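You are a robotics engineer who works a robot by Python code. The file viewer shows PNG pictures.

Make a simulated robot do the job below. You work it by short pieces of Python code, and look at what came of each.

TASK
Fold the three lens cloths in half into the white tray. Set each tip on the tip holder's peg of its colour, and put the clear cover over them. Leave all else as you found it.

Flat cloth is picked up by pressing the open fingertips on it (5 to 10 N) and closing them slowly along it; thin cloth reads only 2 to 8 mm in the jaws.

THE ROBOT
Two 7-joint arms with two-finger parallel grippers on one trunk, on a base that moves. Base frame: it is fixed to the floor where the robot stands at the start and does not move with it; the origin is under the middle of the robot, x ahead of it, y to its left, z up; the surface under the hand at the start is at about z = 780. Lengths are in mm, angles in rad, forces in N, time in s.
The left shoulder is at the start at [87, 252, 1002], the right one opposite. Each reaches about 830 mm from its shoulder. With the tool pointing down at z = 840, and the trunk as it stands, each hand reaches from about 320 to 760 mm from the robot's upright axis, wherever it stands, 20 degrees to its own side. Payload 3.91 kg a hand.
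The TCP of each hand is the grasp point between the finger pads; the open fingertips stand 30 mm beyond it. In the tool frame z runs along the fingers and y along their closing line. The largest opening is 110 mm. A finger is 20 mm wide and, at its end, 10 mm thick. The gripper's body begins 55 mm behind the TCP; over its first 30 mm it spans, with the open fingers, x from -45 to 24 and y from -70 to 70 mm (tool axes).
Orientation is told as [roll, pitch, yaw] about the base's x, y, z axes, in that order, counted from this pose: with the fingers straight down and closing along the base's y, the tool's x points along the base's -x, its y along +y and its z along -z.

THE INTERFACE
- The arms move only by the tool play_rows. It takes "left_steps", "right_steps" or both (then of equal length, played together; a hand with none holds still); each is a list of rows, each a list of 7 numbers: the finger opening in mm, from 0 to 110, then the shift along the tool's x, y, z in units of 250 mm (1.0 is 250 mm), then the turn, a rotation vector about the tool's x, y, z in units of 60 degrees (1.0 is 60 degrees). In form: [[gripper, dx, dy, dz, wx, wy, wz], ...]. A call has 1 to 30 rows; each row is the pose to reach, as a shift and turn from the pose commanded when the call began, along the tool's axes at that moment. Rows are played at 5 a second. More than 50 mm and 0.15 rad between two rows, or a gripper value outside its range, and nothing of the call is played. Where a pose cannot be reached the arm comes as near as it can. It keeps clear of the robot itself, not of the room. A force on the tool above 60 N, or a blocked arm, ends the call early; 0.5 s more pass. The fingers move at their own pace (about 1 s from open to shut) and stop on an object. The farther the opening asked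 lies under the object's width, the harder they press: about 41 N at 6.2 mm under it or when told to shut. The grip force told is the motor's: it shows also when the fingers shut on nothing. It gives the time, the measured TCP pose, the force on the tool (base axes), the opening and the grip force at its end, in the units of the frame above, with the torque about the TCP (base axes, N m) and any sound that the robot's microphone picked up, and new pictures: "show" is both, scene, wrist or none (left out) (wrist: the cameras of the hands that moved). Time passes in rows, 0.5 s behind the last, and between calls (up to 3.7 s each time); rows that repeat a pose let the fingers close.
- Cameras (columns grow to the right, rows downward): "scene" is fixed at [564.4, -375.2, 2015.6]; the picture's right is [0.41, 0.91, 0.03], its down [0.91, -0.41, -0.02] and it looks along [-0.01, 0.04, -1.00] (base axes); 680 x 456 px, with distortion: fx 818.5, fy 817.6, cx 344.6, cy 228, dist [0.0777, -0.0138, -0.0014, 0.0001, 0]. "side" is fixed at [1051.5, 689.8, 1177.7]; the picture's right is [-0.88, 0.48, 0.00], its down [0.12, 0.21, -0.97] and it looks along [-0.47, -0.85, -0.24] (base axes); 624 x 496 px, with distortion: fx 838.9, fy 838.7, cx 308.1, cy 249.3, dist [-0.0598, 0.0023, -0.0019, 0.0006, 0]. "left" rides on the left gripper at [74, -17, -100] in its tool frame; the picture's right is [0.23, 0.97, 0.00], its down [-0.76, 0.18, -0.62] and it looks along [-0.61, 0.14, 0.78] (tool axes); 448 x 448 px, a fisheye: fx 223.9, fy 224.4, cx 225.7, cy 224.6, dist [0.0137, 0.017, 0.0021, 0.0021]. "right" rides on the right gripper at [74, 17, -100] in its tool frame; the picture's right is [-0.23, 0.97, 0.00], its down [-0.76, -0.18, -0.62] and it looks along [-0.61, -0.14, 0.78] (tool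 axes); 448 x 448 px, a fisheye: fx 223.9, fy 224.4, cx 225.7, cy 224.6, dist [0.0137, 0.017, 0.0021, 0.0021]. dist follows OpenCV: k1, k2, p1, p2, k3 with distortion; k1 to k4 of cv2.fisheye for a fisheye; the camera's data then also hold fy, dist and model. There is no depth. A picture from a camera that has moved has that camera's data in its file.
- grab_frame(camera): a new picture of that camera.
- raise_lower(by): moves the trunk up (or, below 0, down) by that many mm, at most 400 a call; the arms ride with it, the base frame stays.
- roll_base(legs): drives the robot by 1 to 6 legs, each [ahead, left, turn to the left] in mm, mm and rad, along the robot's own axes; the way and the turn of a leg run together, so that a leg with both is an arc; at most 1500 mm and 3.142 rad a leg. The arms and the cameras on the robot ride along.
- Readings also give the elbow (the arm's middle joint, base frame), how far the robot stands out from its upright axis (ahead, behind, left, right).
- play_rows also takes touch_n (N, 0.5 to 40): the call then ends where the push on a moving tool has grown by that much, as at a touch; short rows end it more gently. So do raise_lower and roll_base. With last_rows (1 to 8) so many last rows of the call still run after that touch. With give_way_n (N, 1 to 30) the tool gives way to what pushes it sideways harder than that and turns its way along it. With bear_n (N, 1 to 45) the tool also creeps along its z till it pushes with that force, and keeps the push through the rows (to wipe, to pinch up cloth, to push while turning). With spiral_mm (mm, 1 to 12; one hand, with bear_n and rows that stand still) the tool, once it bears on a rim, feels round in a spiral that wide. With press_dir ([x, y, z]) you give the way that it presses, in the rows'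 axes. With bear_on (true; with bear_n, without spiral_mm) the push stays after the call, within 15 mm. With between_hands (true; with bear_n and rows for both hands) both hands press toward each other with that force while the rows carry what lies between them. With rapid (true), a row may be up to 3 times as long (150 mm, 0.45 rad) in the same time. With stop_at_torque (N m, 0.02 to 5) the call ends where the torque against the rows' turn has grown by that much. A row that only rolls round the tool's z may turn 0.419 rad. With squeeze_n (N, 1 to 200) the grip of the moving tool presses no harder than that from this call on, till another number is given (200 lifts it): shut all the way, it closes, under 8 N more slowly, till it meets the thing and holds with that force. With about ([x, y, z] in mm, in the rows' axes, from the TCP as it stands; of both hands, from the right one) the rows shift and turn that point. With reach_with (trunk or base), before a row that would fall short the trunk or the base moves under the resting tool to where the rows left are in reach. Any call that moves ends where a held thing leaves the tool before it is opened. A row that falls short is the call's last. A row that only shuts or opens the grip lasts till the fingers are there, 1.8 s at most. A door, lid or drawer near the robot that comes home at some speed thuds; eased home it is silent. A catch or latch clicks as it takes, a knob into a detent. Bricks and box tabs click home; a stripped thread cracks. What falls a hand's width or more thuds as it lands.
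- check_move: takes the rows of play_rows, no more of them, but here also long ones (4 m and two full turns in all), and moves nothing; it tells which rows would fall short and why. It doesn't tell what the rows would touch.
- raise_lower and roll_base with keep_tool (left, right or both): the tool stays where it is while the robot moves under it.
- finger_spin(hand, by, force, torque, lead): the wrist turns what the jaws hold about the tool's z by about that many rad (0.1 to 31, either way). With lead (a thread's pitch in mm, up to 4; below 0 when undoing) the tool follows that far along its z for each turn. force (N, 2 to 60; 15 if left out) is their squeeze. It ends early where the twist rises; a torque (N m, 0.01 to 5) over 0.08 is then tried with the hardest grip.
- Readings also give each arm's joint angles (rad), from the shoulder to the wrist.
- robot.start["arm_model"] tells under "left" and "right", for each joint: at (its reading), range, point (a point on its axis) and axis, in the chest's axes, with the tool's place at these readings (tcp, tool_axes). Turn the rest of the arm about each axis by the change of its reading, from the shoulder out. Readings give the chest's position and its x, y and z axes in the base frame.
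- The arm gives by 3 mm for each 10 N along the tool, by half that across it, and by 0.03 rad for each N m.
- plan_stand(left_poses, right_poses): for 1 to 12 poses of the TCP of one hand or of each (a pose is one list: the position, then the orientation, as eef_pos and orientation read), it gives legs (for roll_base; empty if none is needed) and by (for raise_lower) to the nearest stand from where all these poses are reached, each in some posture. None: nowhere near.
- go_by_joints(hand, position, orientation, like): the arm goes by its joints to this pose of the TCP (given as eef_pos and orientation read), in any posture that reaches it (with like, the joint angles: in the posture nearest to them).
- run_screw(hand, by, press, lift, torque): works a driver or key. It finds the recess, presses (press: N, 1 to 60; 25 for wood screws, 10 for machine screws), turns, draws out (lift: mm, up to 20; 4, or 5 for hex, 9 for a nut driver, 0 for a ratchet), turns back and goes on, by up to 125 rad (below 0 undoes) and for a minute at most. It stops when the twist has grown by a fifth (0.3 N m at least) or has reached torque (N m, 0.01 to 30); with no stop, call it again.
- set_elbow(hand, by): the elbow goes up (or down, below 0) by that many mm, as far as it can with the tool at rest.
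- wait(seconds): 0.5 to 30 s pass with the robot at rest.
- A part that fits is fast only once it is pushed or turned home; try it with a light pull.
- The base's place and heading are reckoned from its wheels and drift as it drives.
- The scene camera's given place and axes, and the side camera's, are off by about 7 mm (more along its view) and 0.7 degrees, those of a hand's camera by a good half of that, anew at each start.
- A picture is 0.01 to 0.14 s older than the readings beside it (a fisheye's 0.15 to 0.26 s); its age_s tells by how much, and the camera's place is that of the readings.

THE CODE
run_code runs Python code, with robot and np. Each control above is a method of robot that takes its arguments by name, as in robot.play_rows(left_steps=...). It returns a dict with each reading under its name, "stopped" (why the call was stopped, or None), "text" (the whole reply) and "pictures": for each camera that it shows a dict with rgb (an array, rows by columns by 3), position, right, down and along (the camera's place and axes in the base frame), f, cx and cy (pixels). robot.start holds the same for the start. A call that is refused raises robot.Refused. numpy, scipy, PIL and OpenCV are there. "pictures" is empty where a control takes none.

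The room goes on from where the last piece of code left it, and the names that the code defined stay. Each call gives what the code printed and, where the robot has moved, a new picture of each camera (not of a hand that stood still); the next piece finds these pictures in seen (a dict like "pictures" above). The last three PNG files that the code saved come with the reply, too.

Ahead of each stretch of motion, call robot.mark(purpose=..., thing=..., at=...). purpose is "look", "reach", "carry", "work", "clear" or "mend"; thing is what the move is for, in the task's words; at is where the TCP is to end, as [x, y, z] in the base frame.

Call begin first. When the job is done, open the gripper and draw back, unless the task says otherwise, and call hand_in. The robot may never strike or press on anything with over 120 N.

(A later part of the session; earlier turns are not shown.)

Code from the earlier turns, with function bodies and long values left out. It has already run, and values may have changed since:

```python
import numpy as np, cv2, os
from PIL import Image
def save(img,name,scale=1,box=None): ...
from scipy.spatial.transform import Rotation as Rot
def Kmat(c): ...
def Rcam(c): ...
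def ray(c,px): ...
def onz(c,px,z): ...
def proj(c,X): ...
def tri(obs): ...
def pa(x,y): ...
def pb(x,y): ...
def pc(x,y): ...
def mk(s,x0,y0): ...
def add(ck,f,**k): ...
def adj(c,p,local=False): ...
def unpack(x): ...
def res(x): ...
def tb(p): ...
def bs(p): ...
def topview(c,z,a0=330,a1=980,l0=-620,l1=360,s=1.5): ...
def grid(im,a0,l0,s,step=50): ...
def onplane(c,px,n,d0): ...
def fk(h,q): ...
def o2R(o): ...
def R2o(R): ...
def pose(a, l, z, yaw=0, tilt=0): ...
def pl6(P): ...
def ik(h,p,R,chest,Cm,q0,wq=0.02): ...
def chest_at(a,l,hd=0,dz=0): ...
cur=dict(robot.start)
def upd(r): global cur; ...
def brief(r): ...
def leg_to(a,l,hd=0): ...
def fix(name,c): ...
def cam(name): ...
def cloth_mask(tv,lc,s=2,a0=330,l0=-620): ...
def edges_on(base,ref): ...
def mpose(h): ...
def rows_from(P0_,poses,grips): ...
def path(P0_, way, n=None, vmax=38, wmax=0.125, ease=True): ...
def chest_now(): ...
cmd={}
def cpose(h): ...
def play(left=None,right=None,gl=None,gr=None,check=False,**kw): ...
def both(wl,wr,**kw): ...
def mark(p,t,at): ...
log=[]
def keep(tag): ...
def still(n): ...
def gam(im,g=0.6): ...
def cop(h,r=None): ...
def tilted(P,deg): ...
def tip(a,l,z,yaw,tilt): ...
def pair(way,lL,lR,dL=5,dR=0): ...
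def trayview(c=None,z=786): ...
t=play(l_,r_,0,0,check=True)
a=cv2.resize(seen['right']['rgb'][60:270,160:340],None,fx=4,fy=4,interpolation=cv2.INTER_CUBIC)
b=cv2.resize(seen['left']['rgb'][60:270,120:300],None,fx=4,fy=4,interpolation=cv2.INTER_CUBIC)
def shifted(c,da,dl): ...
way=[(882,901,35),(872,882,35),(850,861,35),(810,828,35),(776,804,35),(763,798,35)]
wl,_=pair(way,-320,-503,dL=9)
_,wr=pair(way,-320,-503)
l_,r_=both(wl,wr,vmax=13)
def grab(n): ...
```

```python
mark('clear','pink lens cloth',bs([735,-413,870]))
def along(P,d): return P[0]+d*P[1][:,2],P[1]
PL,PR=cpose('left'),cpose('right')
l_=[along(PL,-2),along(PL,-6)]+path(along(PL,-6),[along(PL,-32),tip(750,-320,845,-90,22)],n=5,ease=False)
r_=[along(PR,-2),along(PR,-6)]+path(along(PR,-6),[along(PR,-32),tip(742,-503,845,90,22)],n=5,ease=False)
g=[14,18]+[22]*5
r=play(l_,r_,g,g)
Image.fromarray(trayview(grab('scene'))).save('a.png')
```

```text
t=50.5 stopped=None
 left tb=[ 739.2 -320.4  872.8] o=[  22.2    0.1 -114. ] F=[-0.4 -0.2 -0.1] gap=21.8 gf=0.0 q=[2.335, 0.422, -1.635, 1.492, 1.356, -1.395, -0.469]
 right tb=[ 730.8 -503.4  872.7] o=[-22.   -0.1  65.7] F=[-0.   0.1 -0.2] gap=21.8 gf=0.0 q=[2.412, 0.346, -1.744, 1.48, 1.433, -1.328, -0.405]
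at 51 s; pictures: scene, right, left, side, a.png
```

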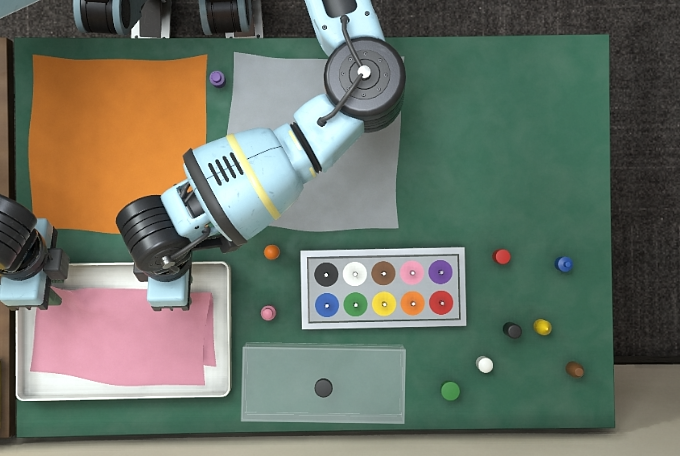

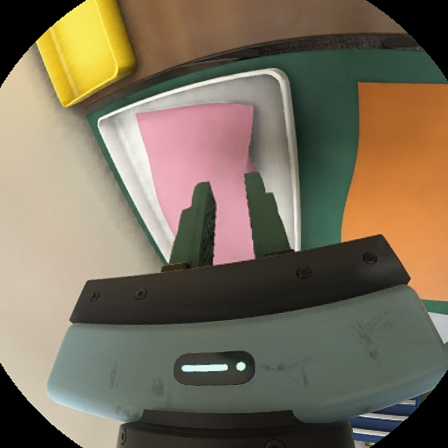

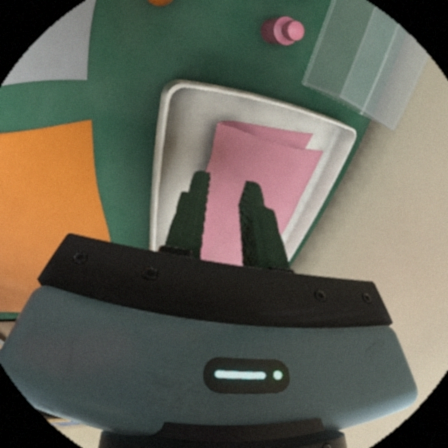

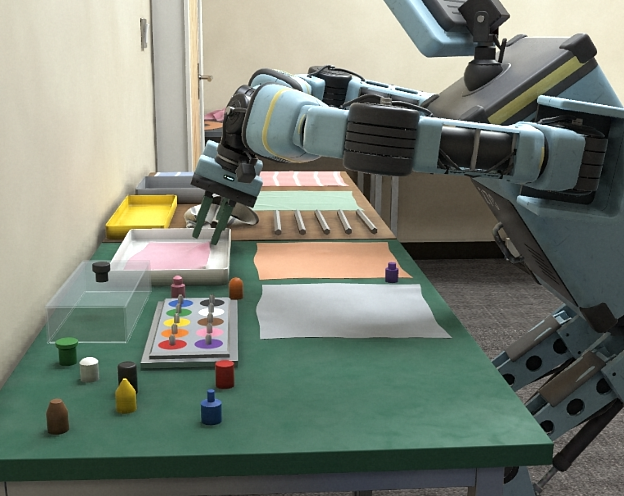

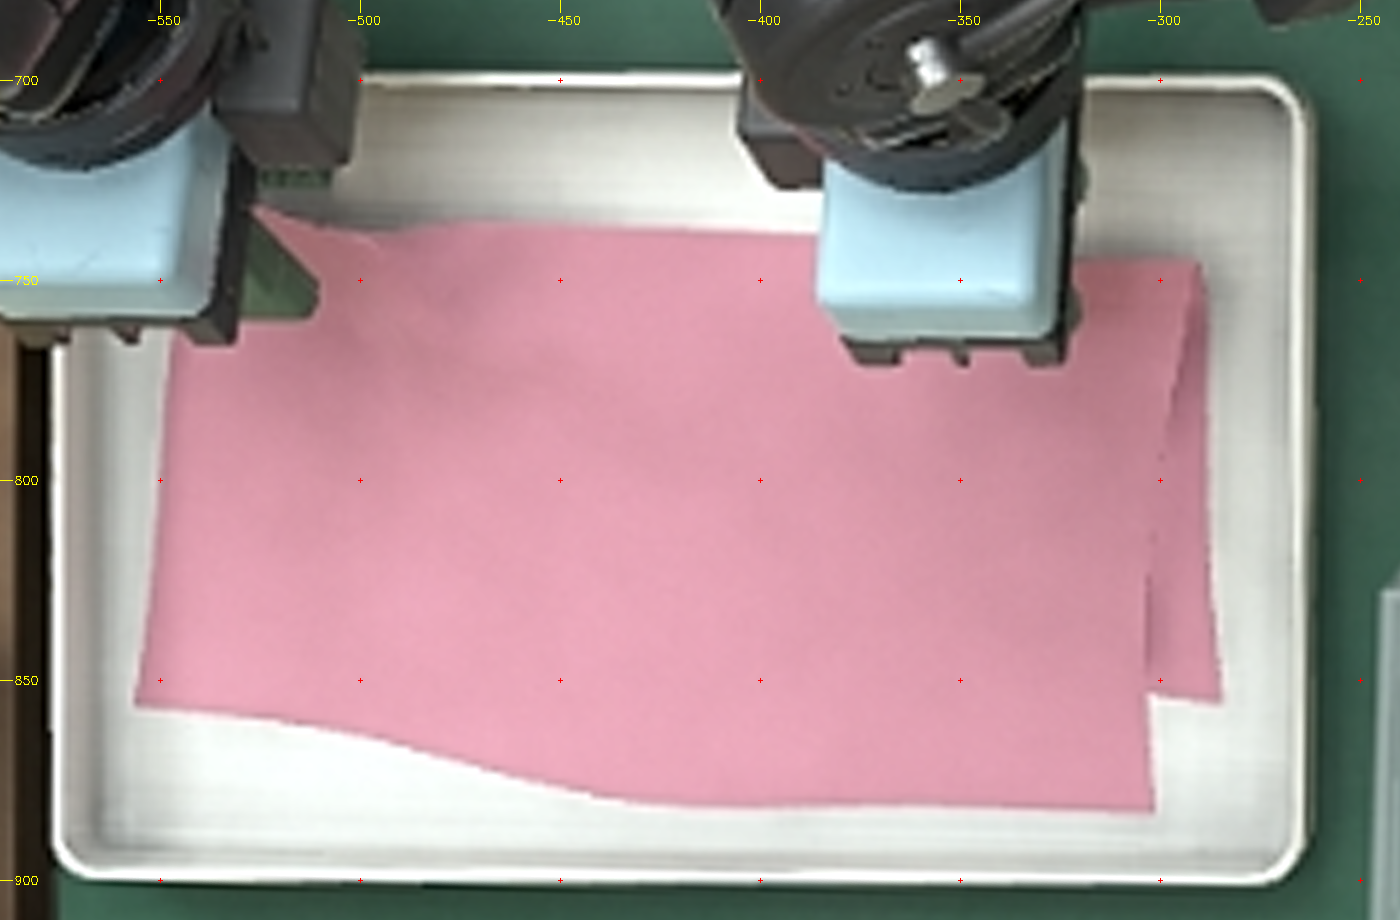

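```python
keep('released 1')
mark('mend','pink lens cloth',bs([775,-310,818]))
r=play(left=path(cpose('left'),[tip(795,-316,822,-90,12),tip(805,-316,795,-90,10)],vmax=20),gl=22)
r=play(left=[cpose('left')]*3,gl=22,bear_n=3)
def shift(P,da=0,dl=0,dz=0): return P[0]+bs([da,dl,dz]),P[1]
P=cpose('left')
r=play(left=[shift(P,-3*k,0.75*k) for k in range(1,5)],gl=22,bear_n=3)
Image.fromarray(trayview(grab('scene'))).save('a.png')
```

```text
t=52.9 stopped=None
 left tb=[ 799.9 -316.3  824.7] o=[  10.1   -0.1 -114.2] F=[ 0.1 -0.1  0. ] gap=21.8 gf=0.0 q=[2.229, 0.194, -1.618, 0.894, 1.511, -1.426, -0.862]
 right tb=[ 730.8 -503.4  872.7] o=[-22.1  -0.1  65.7] F=[-0.   0.1 -0.1] gap=21.8 gf=0.1 q=[2.41, 0.346, -1.745, 1.48, 1.431, -1.326, -0.405]
t=53.8 stopped=None
 left tb=[ 800.9 -316.4  821.2] o=[  10.1   -0.1 -114.2] F=[-0.1 -0.3  0.1] gap=21.8 gf=0.1 q=[2.222, 0.19, -1.618, 0.885, 1.508, -1.421, -0.866]
 right tb=[ 730.9 -503.3  872.7] o=[-22.1  -0.1  65.7] F=[ 0.1  0.3 -0.1] gap=21.8 gf=0.0 q=[2.41, 0.346, -1.745, 1.48, 1.431, -1.326, -0.405]
t=54.9 stopped=None
 left tb=[ 789.4 -313.7  818.2] o=[  10.2   -0.2 -114.2] F=[ 0.7 -0.3  3.2] gap=21.8 gf=0.1 q=[2.22, 0.237, -1.62, 0.984, 1.497, -1.419, -0.813]
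 right tb=[ 730.5 -503.4  872.9] o=[-22.1  -0.1  65.7] F=[-0.1  0.2 -0.1] gap=21.8 gf=0.1 q=[2.409, 0.346, -1.745, 1.48, 1.431, -1.326, -0.405]
at 55 s; pictures: scene, left, side, a.png
```

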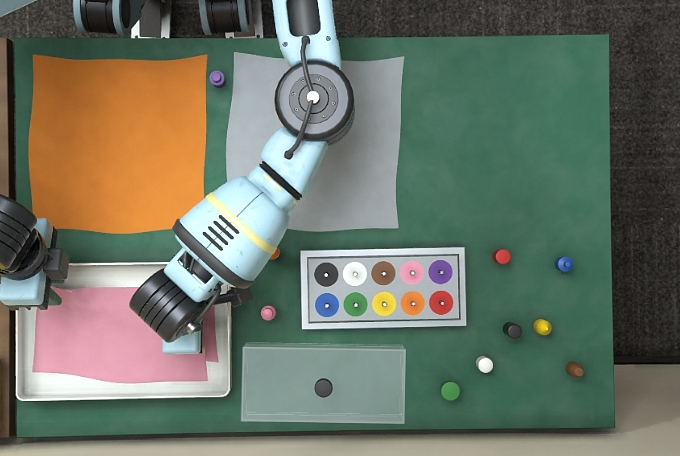

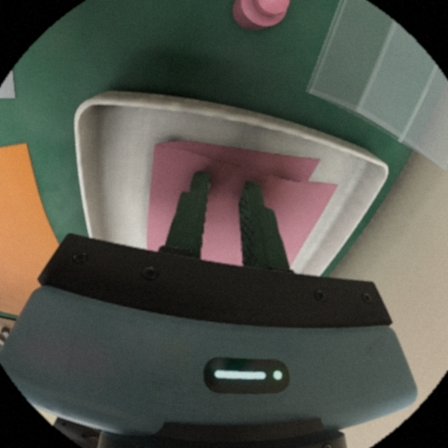

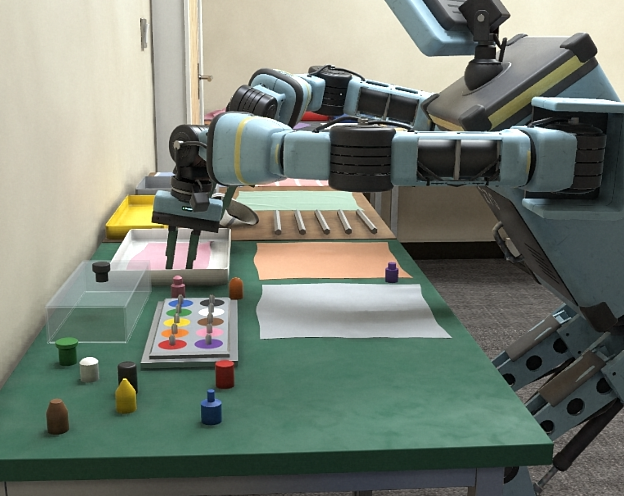

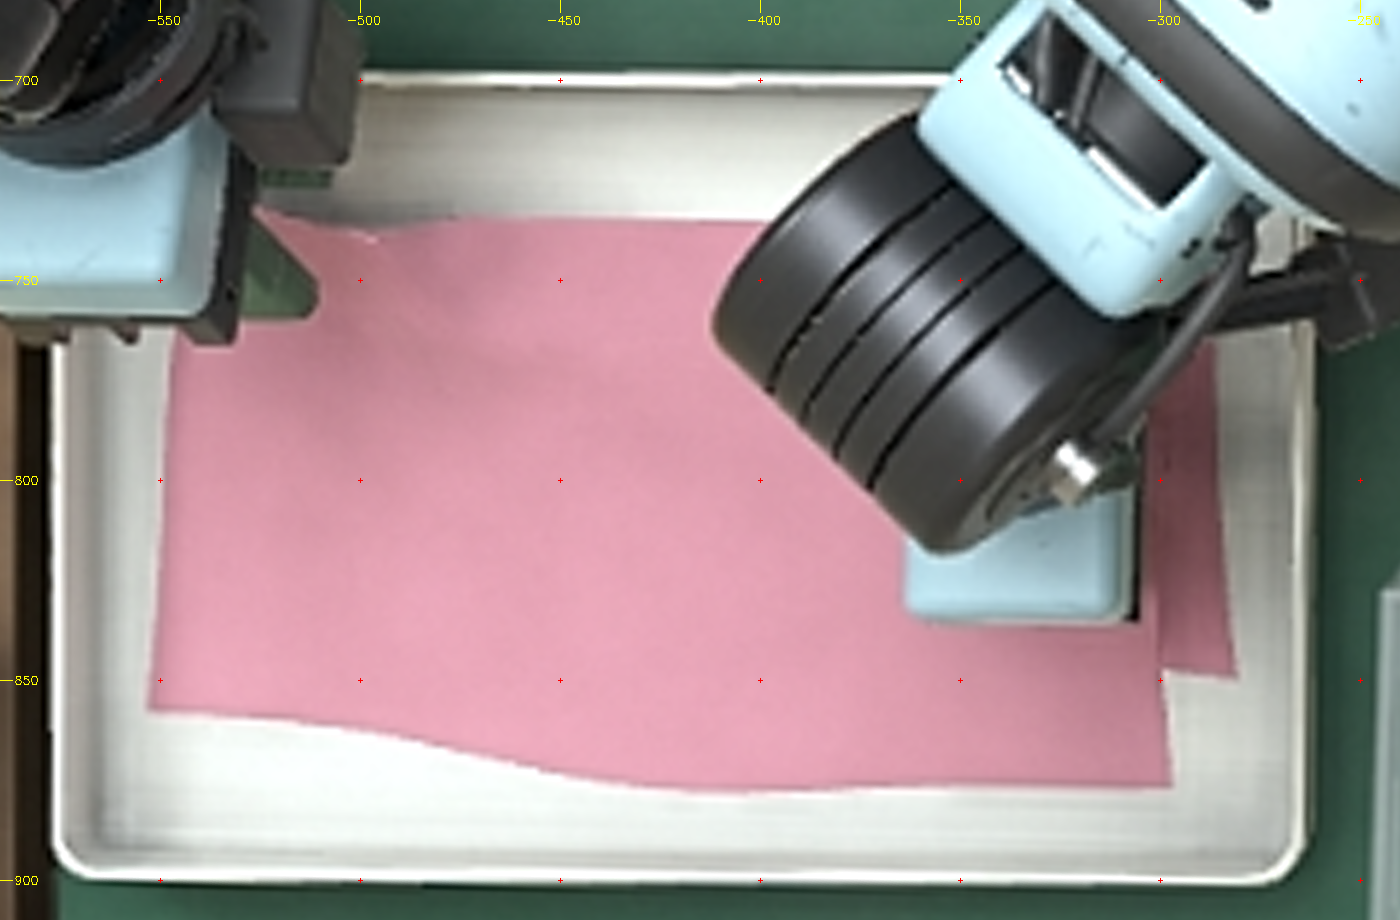

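```python
keep('stroke')
print('left cam corners',tb(onz(cam('left'),[(336,184),(319.5,158.5)],786)))
print('scene corners',tb(onz(cam('scene'),[(207.5,381),(218.5,362)],786)))
print('right cam',tb(onz(fix('right',log[-2][1]['right']),[(136.5,113)],786)),tb(onz(fix('scene',log[-2][1]['scene']),[(30.5,371)],786)))
cmd.clear()
wl=[shift(mpose('left'),0,0,14),tip(848,-275,803,-90,20)]; wr=[tip(830,-460,835,90,27),tip(875,-445,803,90,30)]
l_,r_=both(wl,wr,vmax=20); t=play(l_,r_,0,0,check=True)
```

```text
left cam corners [[ 880.52 -290.97  786.  ]
 [ 854.24 -274.35  786.  ]]
scene corners [[ 877.74 -296.79  786.  ]
 [ 849.85 -280.23  786.  ]]
right cam [[ 851.74 -561.49  786.  ]] [[ 856.72 -555.26  786.  ]]
every row is in reach
at 55 s; pictures: scene, side
```

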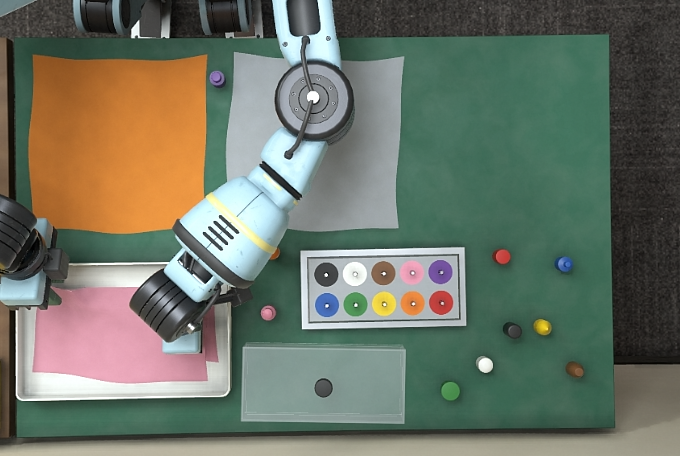

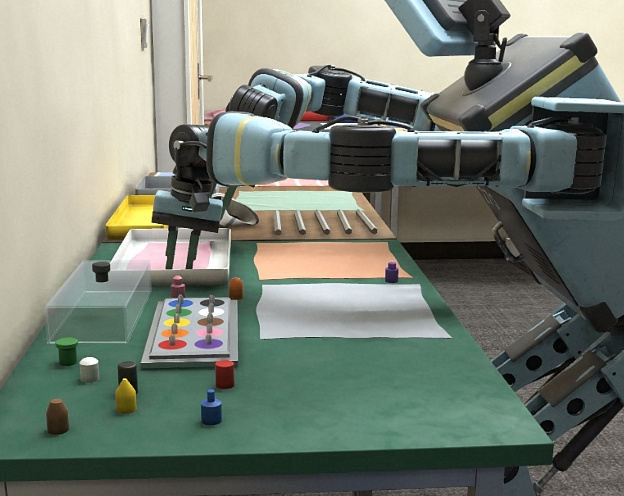

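```python
mark('mend','pink lens cloth',tip(847,-274,790,-90,20)[0])
P=mpose('left')
wl=[shift(P,0,0,14),tip(847,-274,799,-90,20)]; wr=[tip(835,-462,830,90,27),tip(871,-448,800,90,30)]
l_,r_=both(wl,wr,vmax=20); g=[22,22]+[0]*(len(l_)-2); r=play(l_,r_,g,g)
a=cv2.resize(grab('right')['rgb'][110:260,150:300],None,fx=4.7,fy=4.7,interpolation=cv2.INTER_CUBIC)
b=cv2.resize(grab('left')['rgb'][110:260,150:300],None,fx=4.7,fy=4.7,interpolation=cv2.INTER_CUBIC)
Image.fromarray(np.hstack([a,b])).save('b.png')
```

```text
t=57.1 stopped=None
 left tb=[ 837.2 -274.1  825.5] o=[  19.7    0.1 -114.3] F=[-0.3 -1.9  0.1] gap=0.0 gf=32.5 q=[2.211, 0.274, -1.606, 0.913, 1.389, -1.285, -0.901]
 right tb=[ 855.9 -448.4  824.9] o=[-29.7  -0.1  65.8] F=[-0.   0.1  0. ] gap=0.0 gf=32.2 q=[2.218, -0.073, -1.716, 0.644, 1.337, -1.121, -0.766]
at 57 s; pictures: scene, right, left, side, b.png
```

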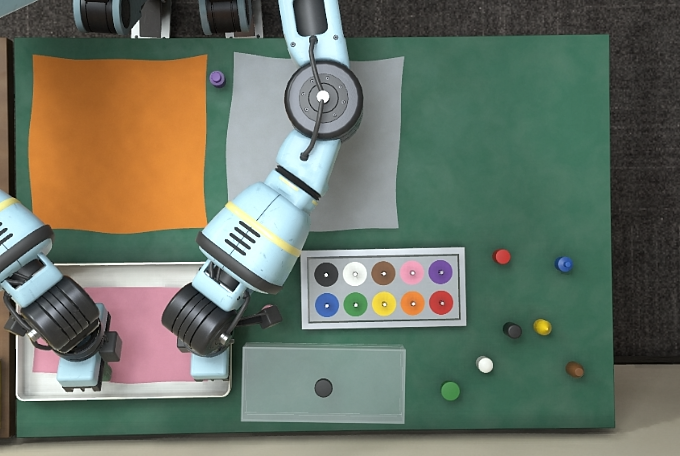

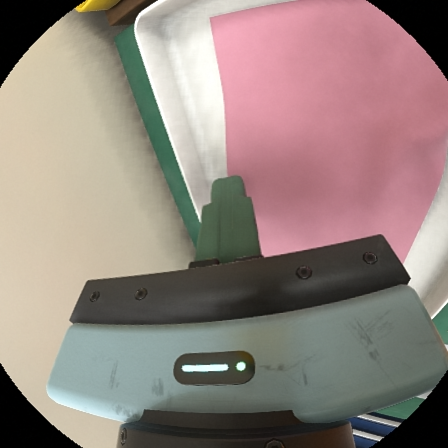

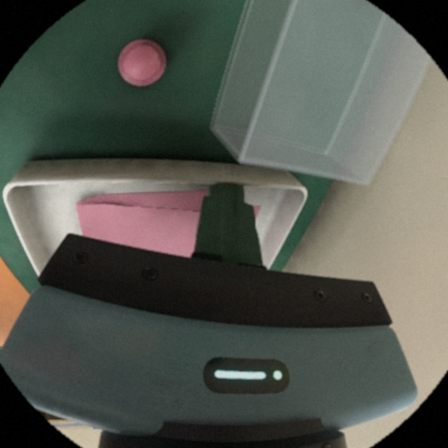

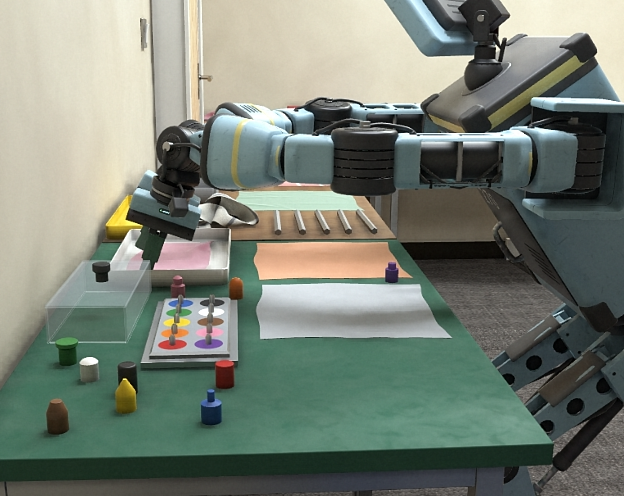

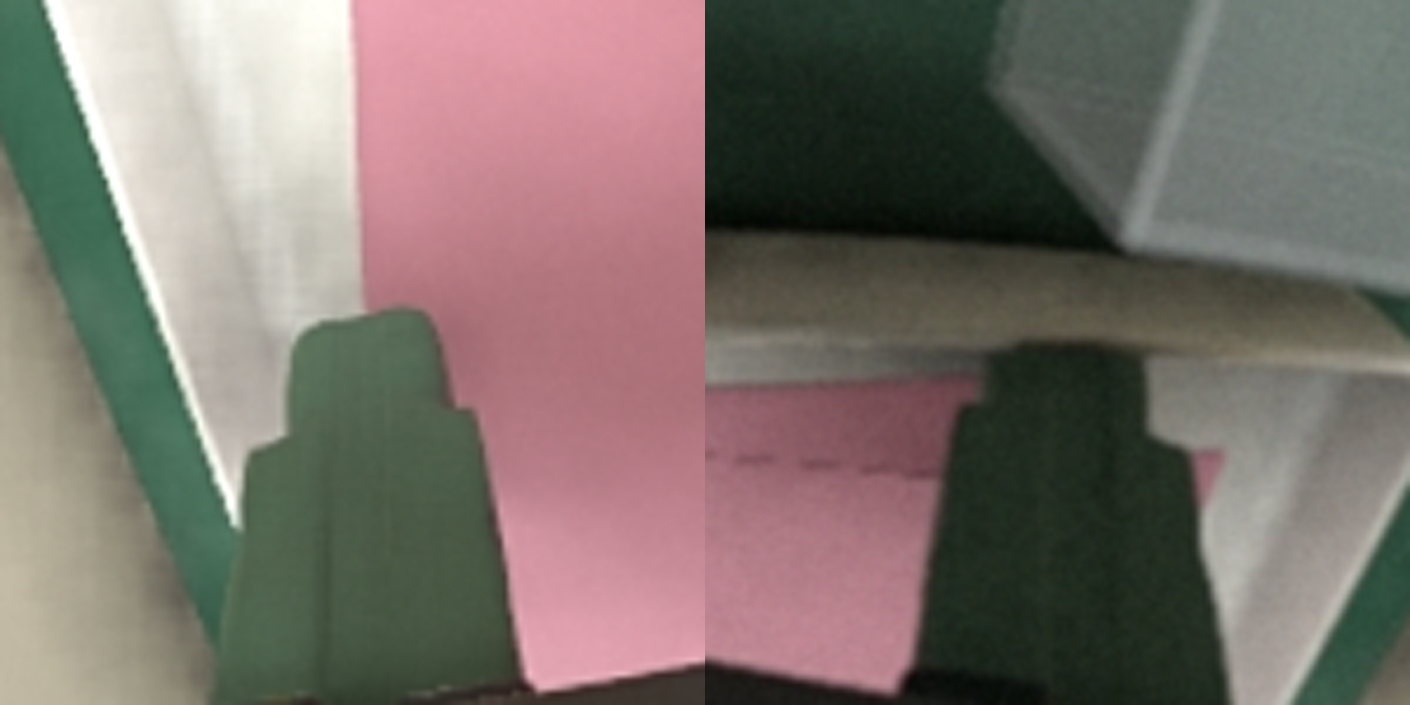

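```python
keep('pins hover')
c=cam('left')
im1=grid(topview(c,811,780,910,-330,-230,5),780,-330,5,10); im2=grid(topview(c,785,780,910,-330,-230,5),780,-330,5,10)
im3=grid(topview(cam('right'),785,780,910,-500,-400,5),780,-500,5,10)
Image.fromarray(gam(np.hstack([im1,im2,im3]),.7)).save('a.png')
Image.fromarray(edges_on(trayview(),topview(fix('scene',log[0][1]['scene']),786,680,910,-590,-240,4))).save('b.png')
print(cur['left_ft_torque'],tb(cur['left_ft_torque']),cur['left_force'])
```

```text
[-0.02, -0.06, 0.01] [ 0.01 -0.06  0.01] [-1.0, -1.6, 0.1]
at 57 s; pictures: a.png, b.png
```

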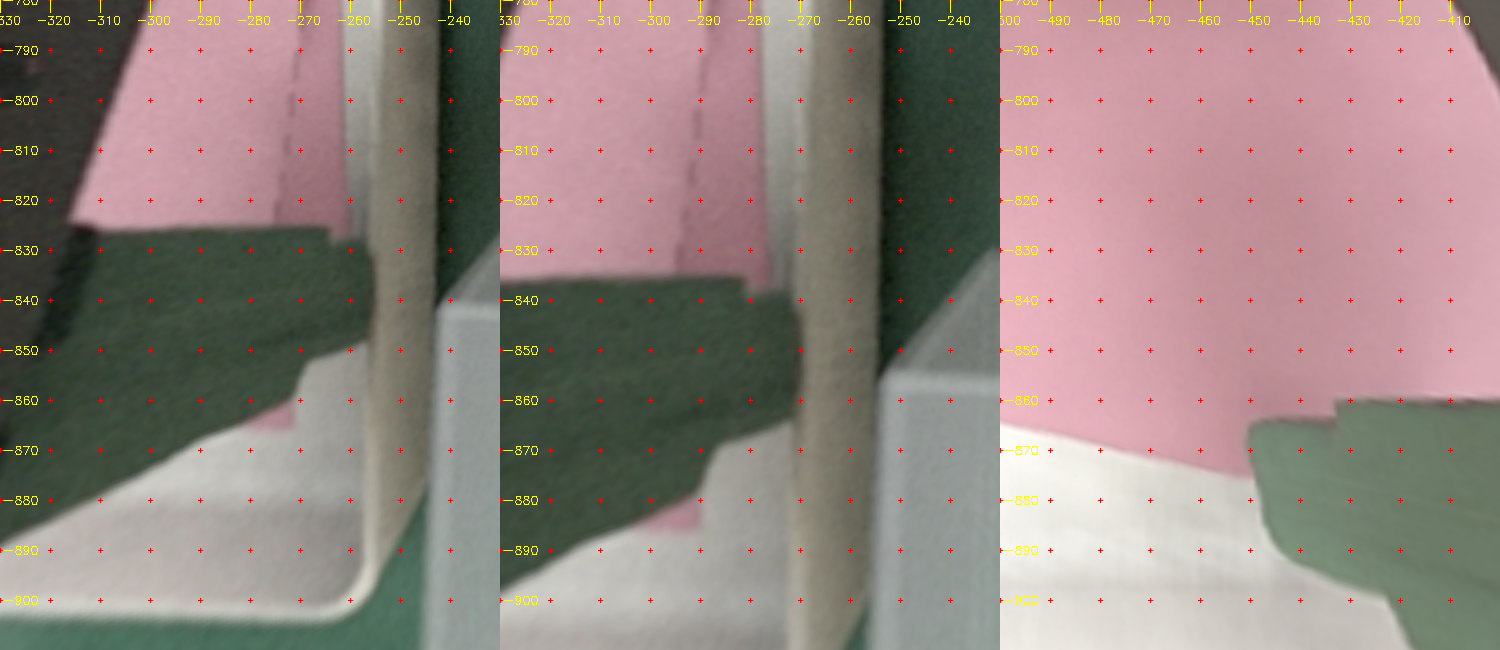

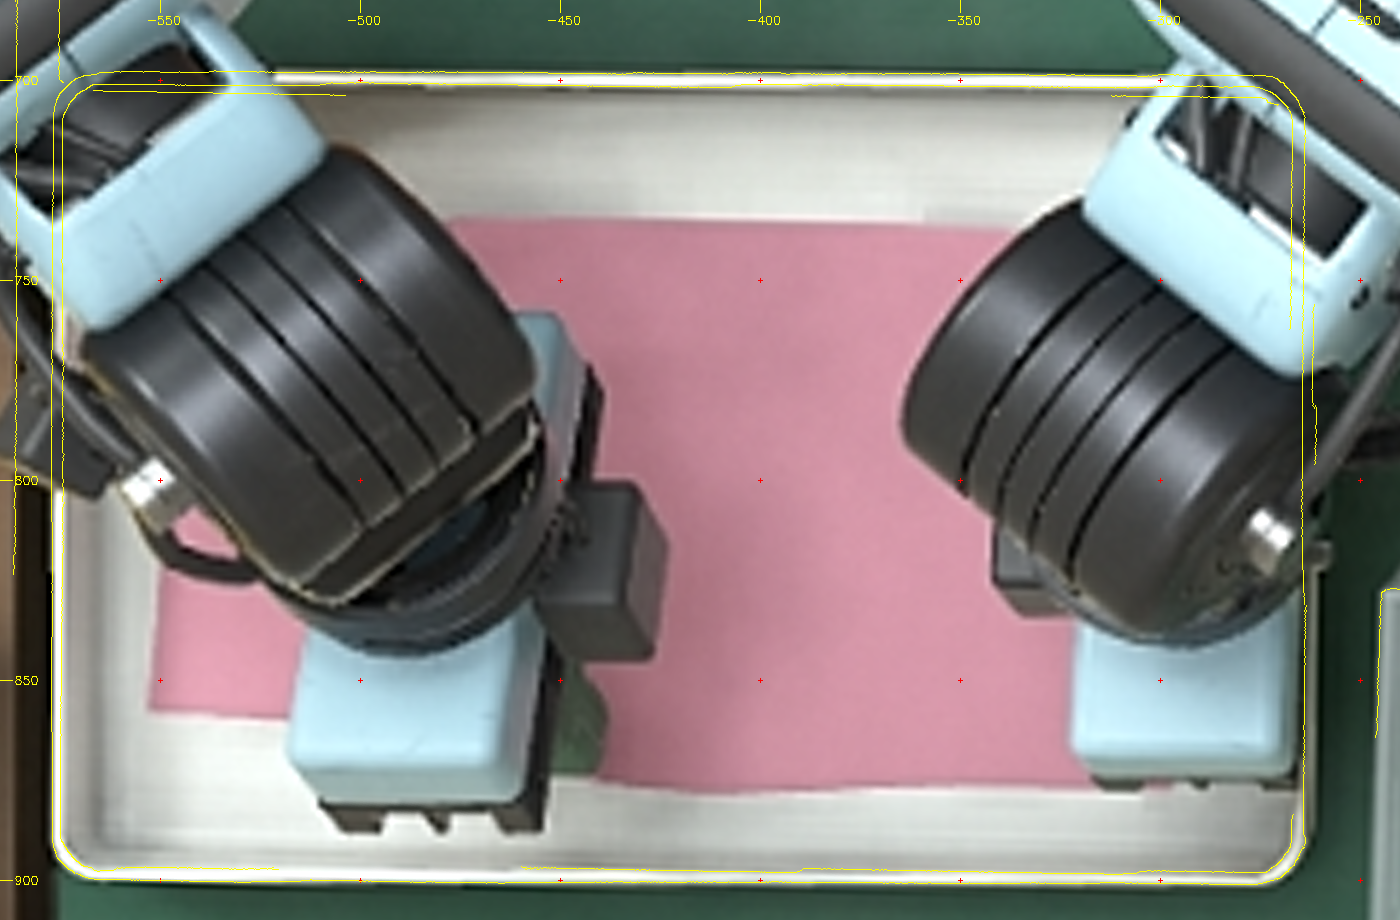

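```python
l_=[tip(847,-275,z,-90,20) for z in(793,789.5)]; r_=[tip(872,-448,z,90,30) for z in(793,789)]
r=play(l_,r_,0,0)
r=play(*still(4),0,0,bear_n=3.5)
def rotabout(P,c,th):
    Rz=Rot.from_euler('z',th).as_matrix(); c=bs([c[0],c[1],0]); return Rz@(P[0]-c)+c,Rz@P[1]
PL,PR=cpose('left'),cpose('right')
l_=[rotabout(PL,(742,-540),-0.05*k/5) for k in range(1,6)]
print(tb(l_[-1][0]-PL[0]))
r=play(l_,[PR]*5,0,0); cmd.clear()
Image.fromarray(trayview(grab('scene'))).save('b.png')
c=grab('left'); Image.fromarray(gam(grid(topview(c,785,720,910,-380,-230,5),720,-380,5,10),.7)).save('a.png')
```

```text
t=58.0 stopped=None
 left tb=[ 836.9 -274.9  816.3] o=[  19.8    0.2 -114.2] F=[-0.2  0.1  0.2] gap=0.0 gf=32.4 q=[2.196, 0.271, -1.607, 0.913, 1.379, -1.272, -0.894]
 right tb=[ 857.4 -448.3  814.8] o=[-29.8  -0.1  65.8] F=[-0.   0.1  0. ] gap=0.0 gf=31.7 q=[2.199, -0.084, -1.716, 0.618, 1.328, -1.105, -0.773]
t=59.1 stopped=None
 left tb=[ 837.3 -274.8  815.9] o=[  19.9    0.1 -114.2] F=[-0.8  0.5  3.4] gap=0.0 gf=31.3 q=[2.194, 0.269, -1.606, 0.906, 1.379, -1.271, -0.899]
 right tb=[ 859.6 -448.5  812.3] o=[-29.9  -0.1  65.8] F=[-0.4  0.2  3.6] gap=0.0 gf=31.7 q=[2.19, -0.098, -1.712, 0.585, 1.33, -1.096, -0.792]
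[13.13 -5.1   0.  ]
t=60.3 stopped=None
 left tb=[ 850.1 -280.   815.8] o=[  19.8    0.  -116.9] F=[-0.6  0.7  3.3] gap=0.0 gf=31.3 q=[2.183, 0.209, -1.585, 0.778, 1.398, -1.257, -1.018]
 right tb=[ 859.5 -448.5  812.3] o=[-30.   -0.1  65.8] F=[0.1 0.1 3.4] gap=0.0 gf=31.9 q=[2.19, -0.096, -1.712, 0.59, 1.328, -1.096, -0.789]
at 60 s; pictures: scene, right, left, side, b.png, a.png
```

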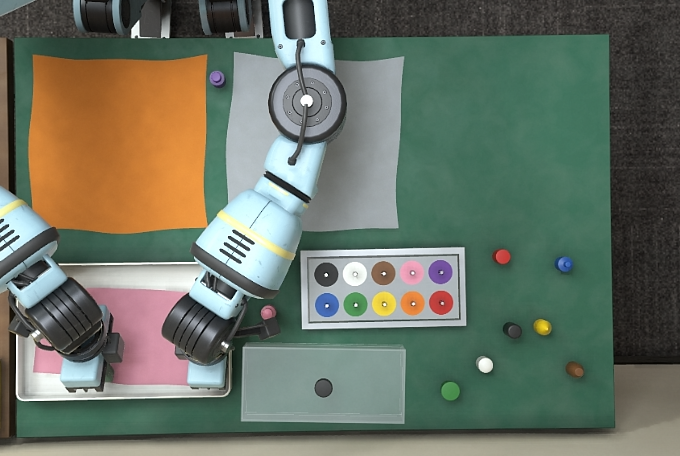

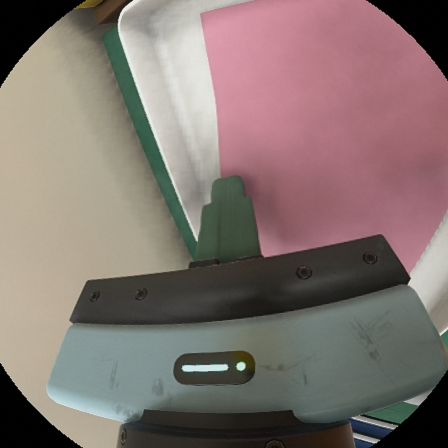

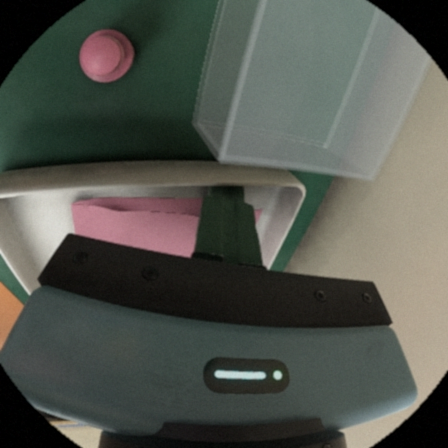

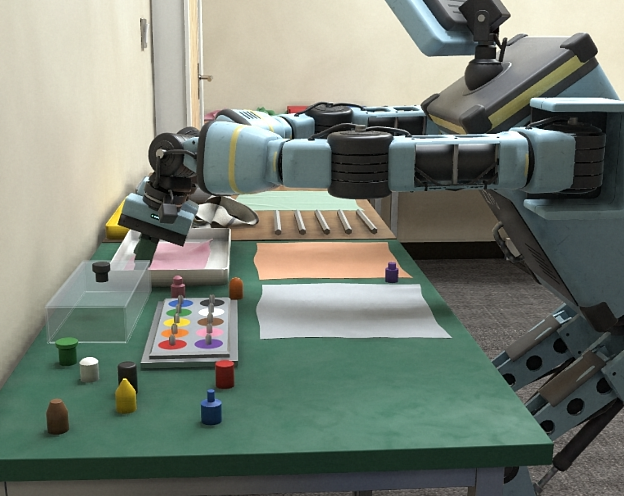

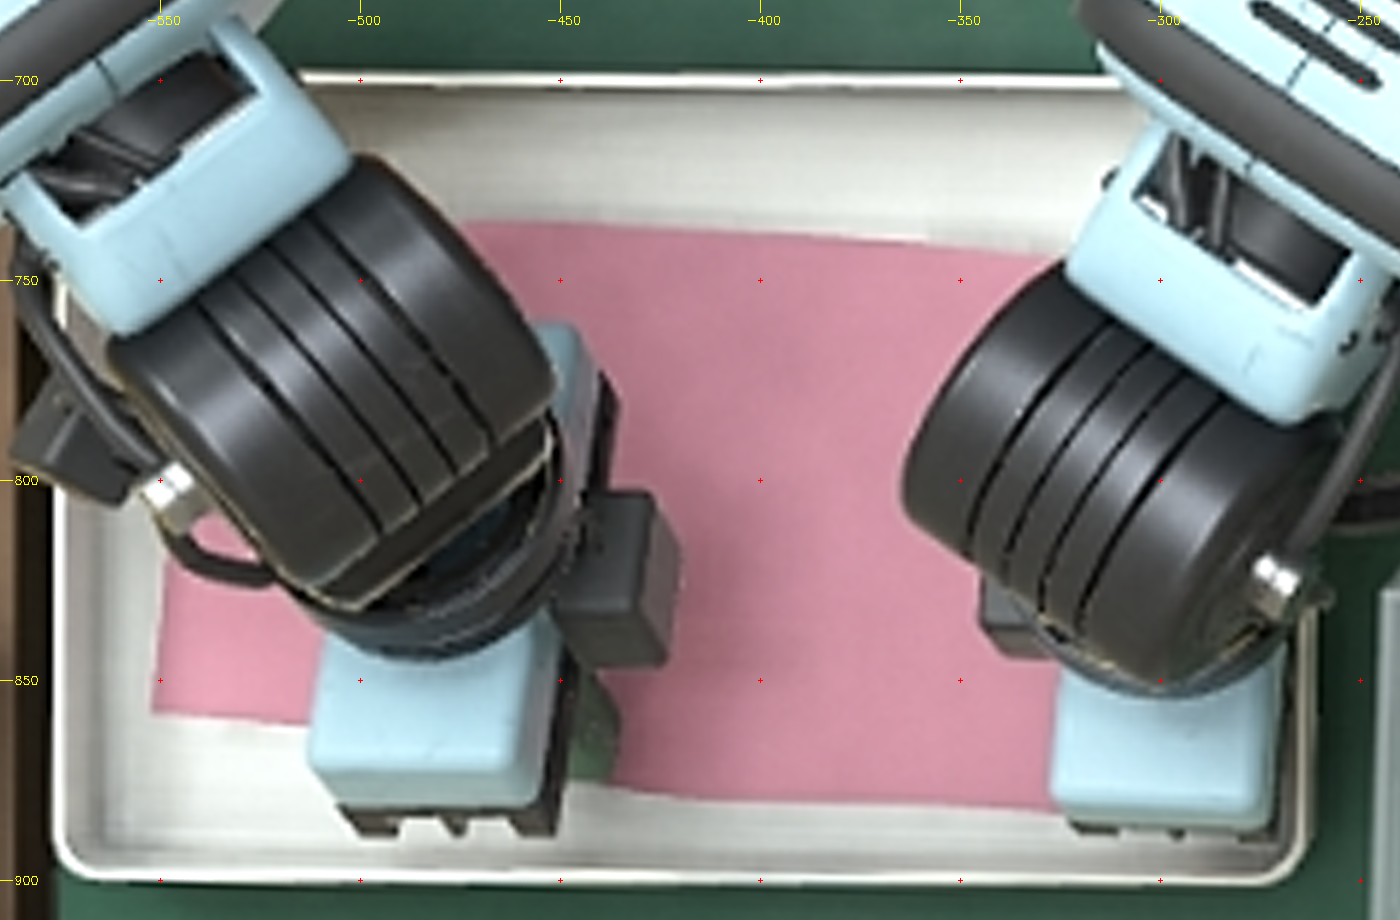

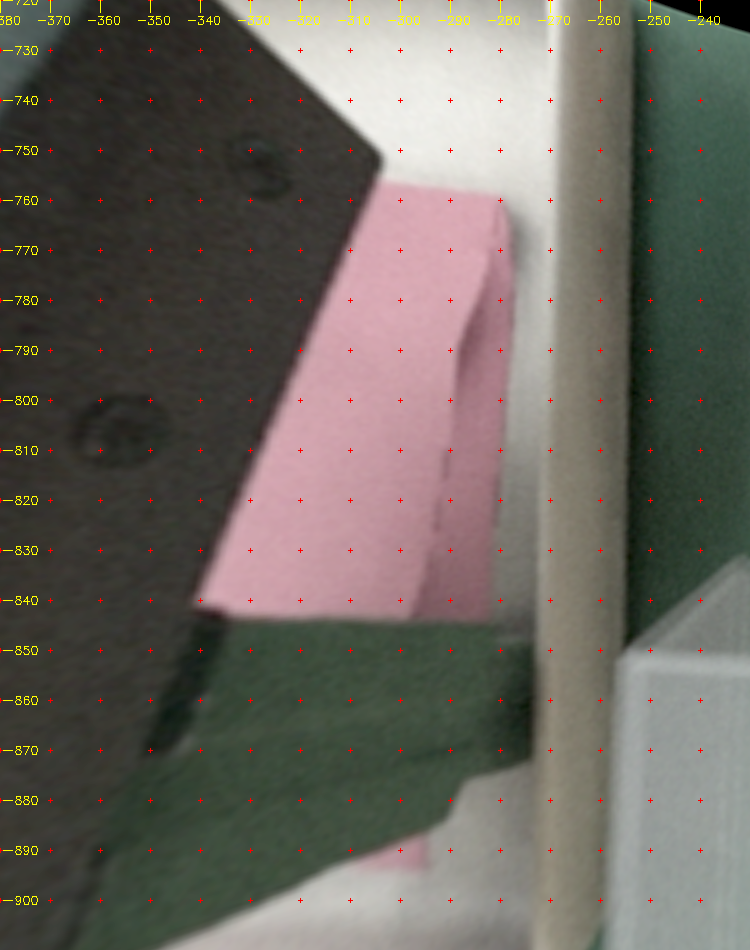

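```python
PL,PR=cpose('left'),cpose('right')
l_=[tilted(shift(PL,15*k/6,-7*k/6,0),0) for k in range(1,7)]
t=play(l_,[PR]*6,0,0,check=True)
if 'every row' in t:
    r=play(l_,[PR]*6,0,0); cmd.clear()
    Image.fromarray(trayview(grab('scene'))).save('b.png')
    c=grab('left'); Image.fromarray(gam(grid(topview(c,785,720,920,-380,-230,5),720,-380,5,10),.7)).save('a.png')
```

```text
every row is in reach
t=61.9 stopped=None
 left tb=[ 864.8 -286.2  815.6] o=[  19.8    0.  -116.9] F=[-0.9 -0.1  2.5] gap=0.0 gf=32.2 q=[2.178, 0.106, -1.566, 0.578, 1.412, -1.248, -1.121]
 right tb=[ 859.5 -448.5  812.3] o=[-30.   -0.1  65.8] F=[0.2 0.1 3.5] gap=0.0 gf=31.7 q=[2.19, -0.096, -1.712, 0.59, 1.328, -1.096, -0.789]
at 62 s; pictures: scene, left, side, b.png, a.png
```

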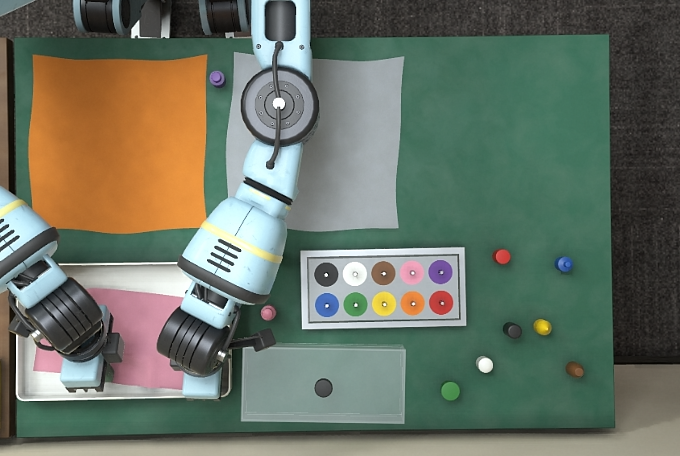

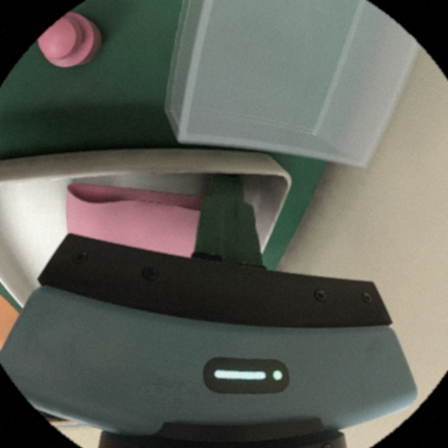

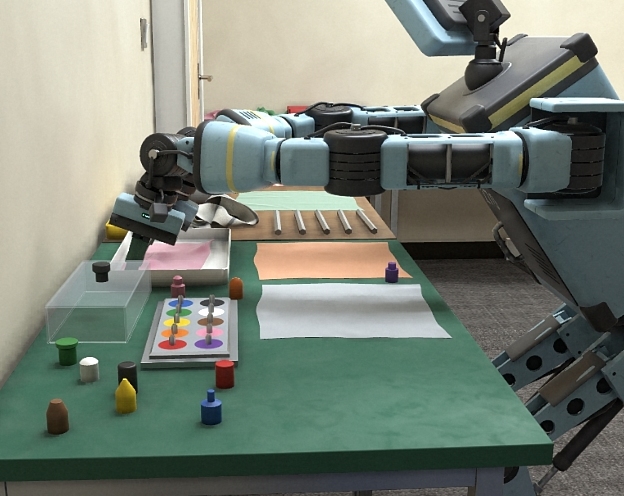

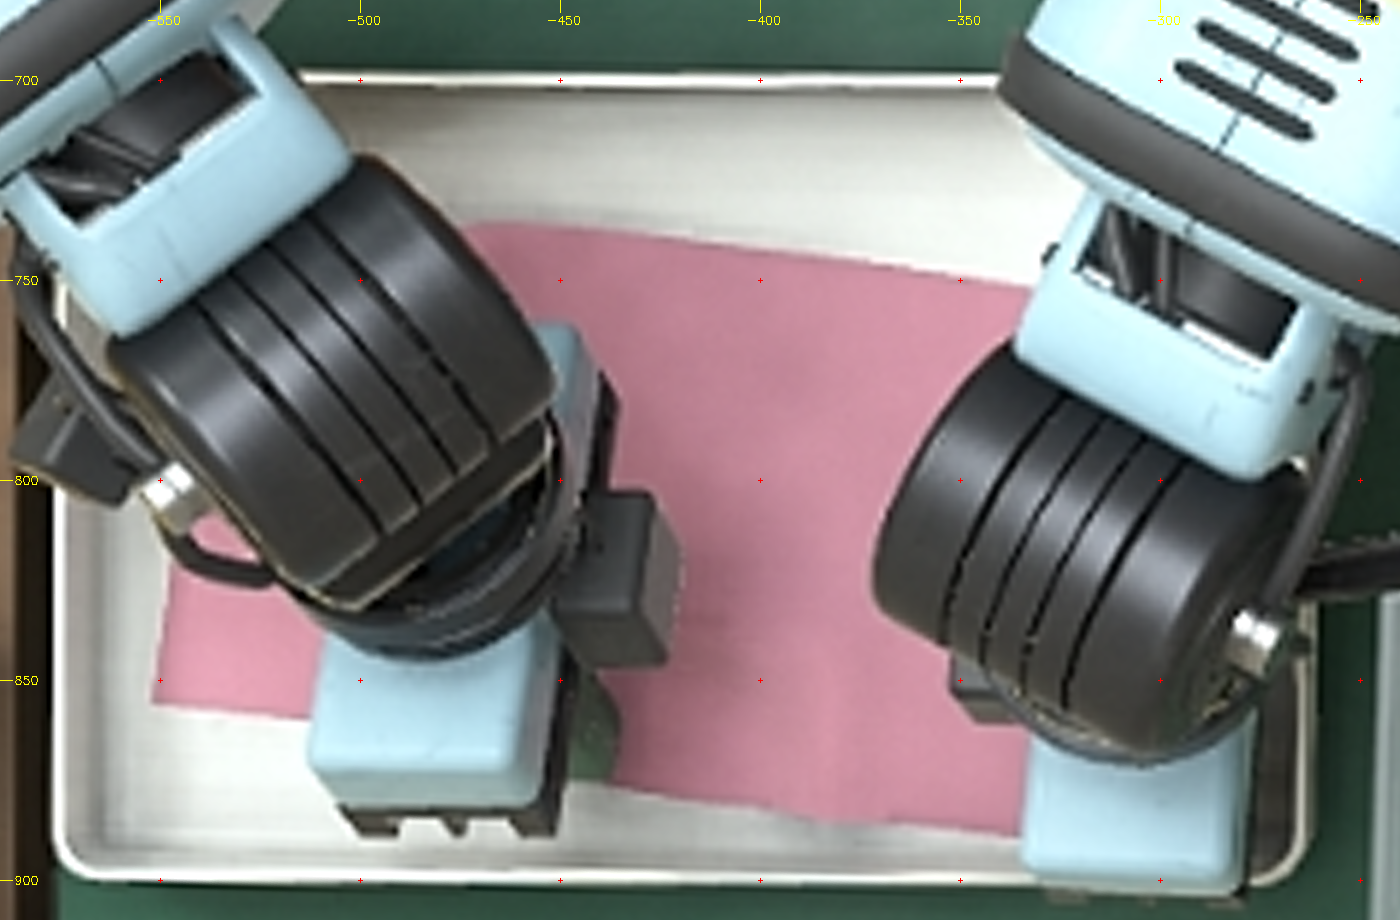

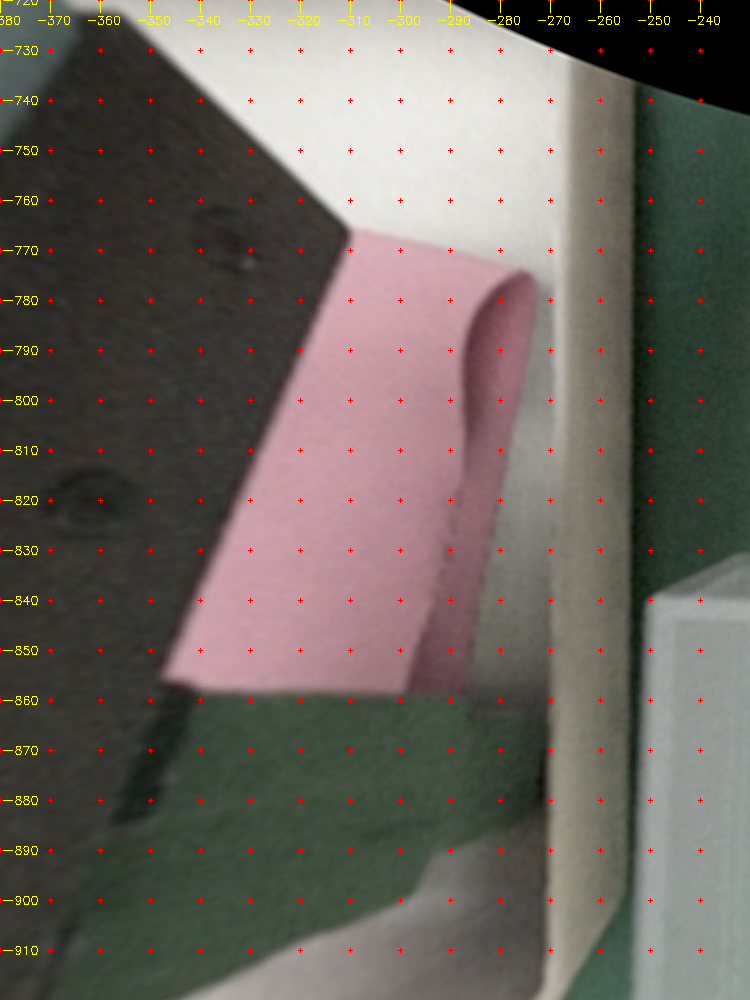

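```python
PL,PR=cpose('left'),cpose('right')
l_=[shift(PL,2.5*k,-1*k,0) for k in range(1,3)]
r=play(l_,[PR]*2,0,0); cmd.clear()
PL,PR=cpose('left'),cpose('right')
mark('clear','pink lens cloth',bs([600,-413,900]))
l_,r_=both([shift(PL,-5,0,22),tip(800,-300,860,-90,15),pose(600,-318,900,-90)],[shift(PR,-5,0,22),tip(800,-480,860,90,20),pose(600,-508,900,90)],vmax=36)
g=[0,0]+[36]*(len(l_)-2)
t=play(l_,r_,g,g,check=True)
if 'every row' in t:
    r=play(l_,r_,g,g)
    Image.fromarray(trayview(grab('scene'))).save('b.png')
```

```text
t=62.7 stopped=None
 left tb=[ 870.  -288.7  815.6] o=[  19.8    0.  -116.9] F=[-0.7  0.5  3. ] gap=0.0 gf=32.1 q=[2.176, 0.056, -1.557, 0.478, 1.419, -1.243, -1.173]
 right tb=[ 859.5 -448.5  812.3] o=[-30.   -0.1  65.8] F=[0.1 0.  3.3] gap=0.0 gf=31.7 q=[2.19, -0.096, -1.712, 0.59, 1.328, -1.096, -0.789]
every row is in reach
t=65.3 stopped=None
 left tb=[ 600.5 -318.   899. ] o=[   0.1    0.4 -114.2] F=[ 0.   0.  -0.1] gap=36.0 gf=0.1 q=[2.337, 0.515, -1.494, 1.768, 1.719, -1.696, -0.302]
 right tb=[ 600.  -508.   898.4] o=[ 0.   0.  65.9] F=[-0.1  0.2 -0.1] gap=36.0 gf=0.0 q=[2.391, 0.44, -1.564, 1.726, 1.761, -1.634, -0.281]
at 65 s; pictures: scene, right, left, side, b.png
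```

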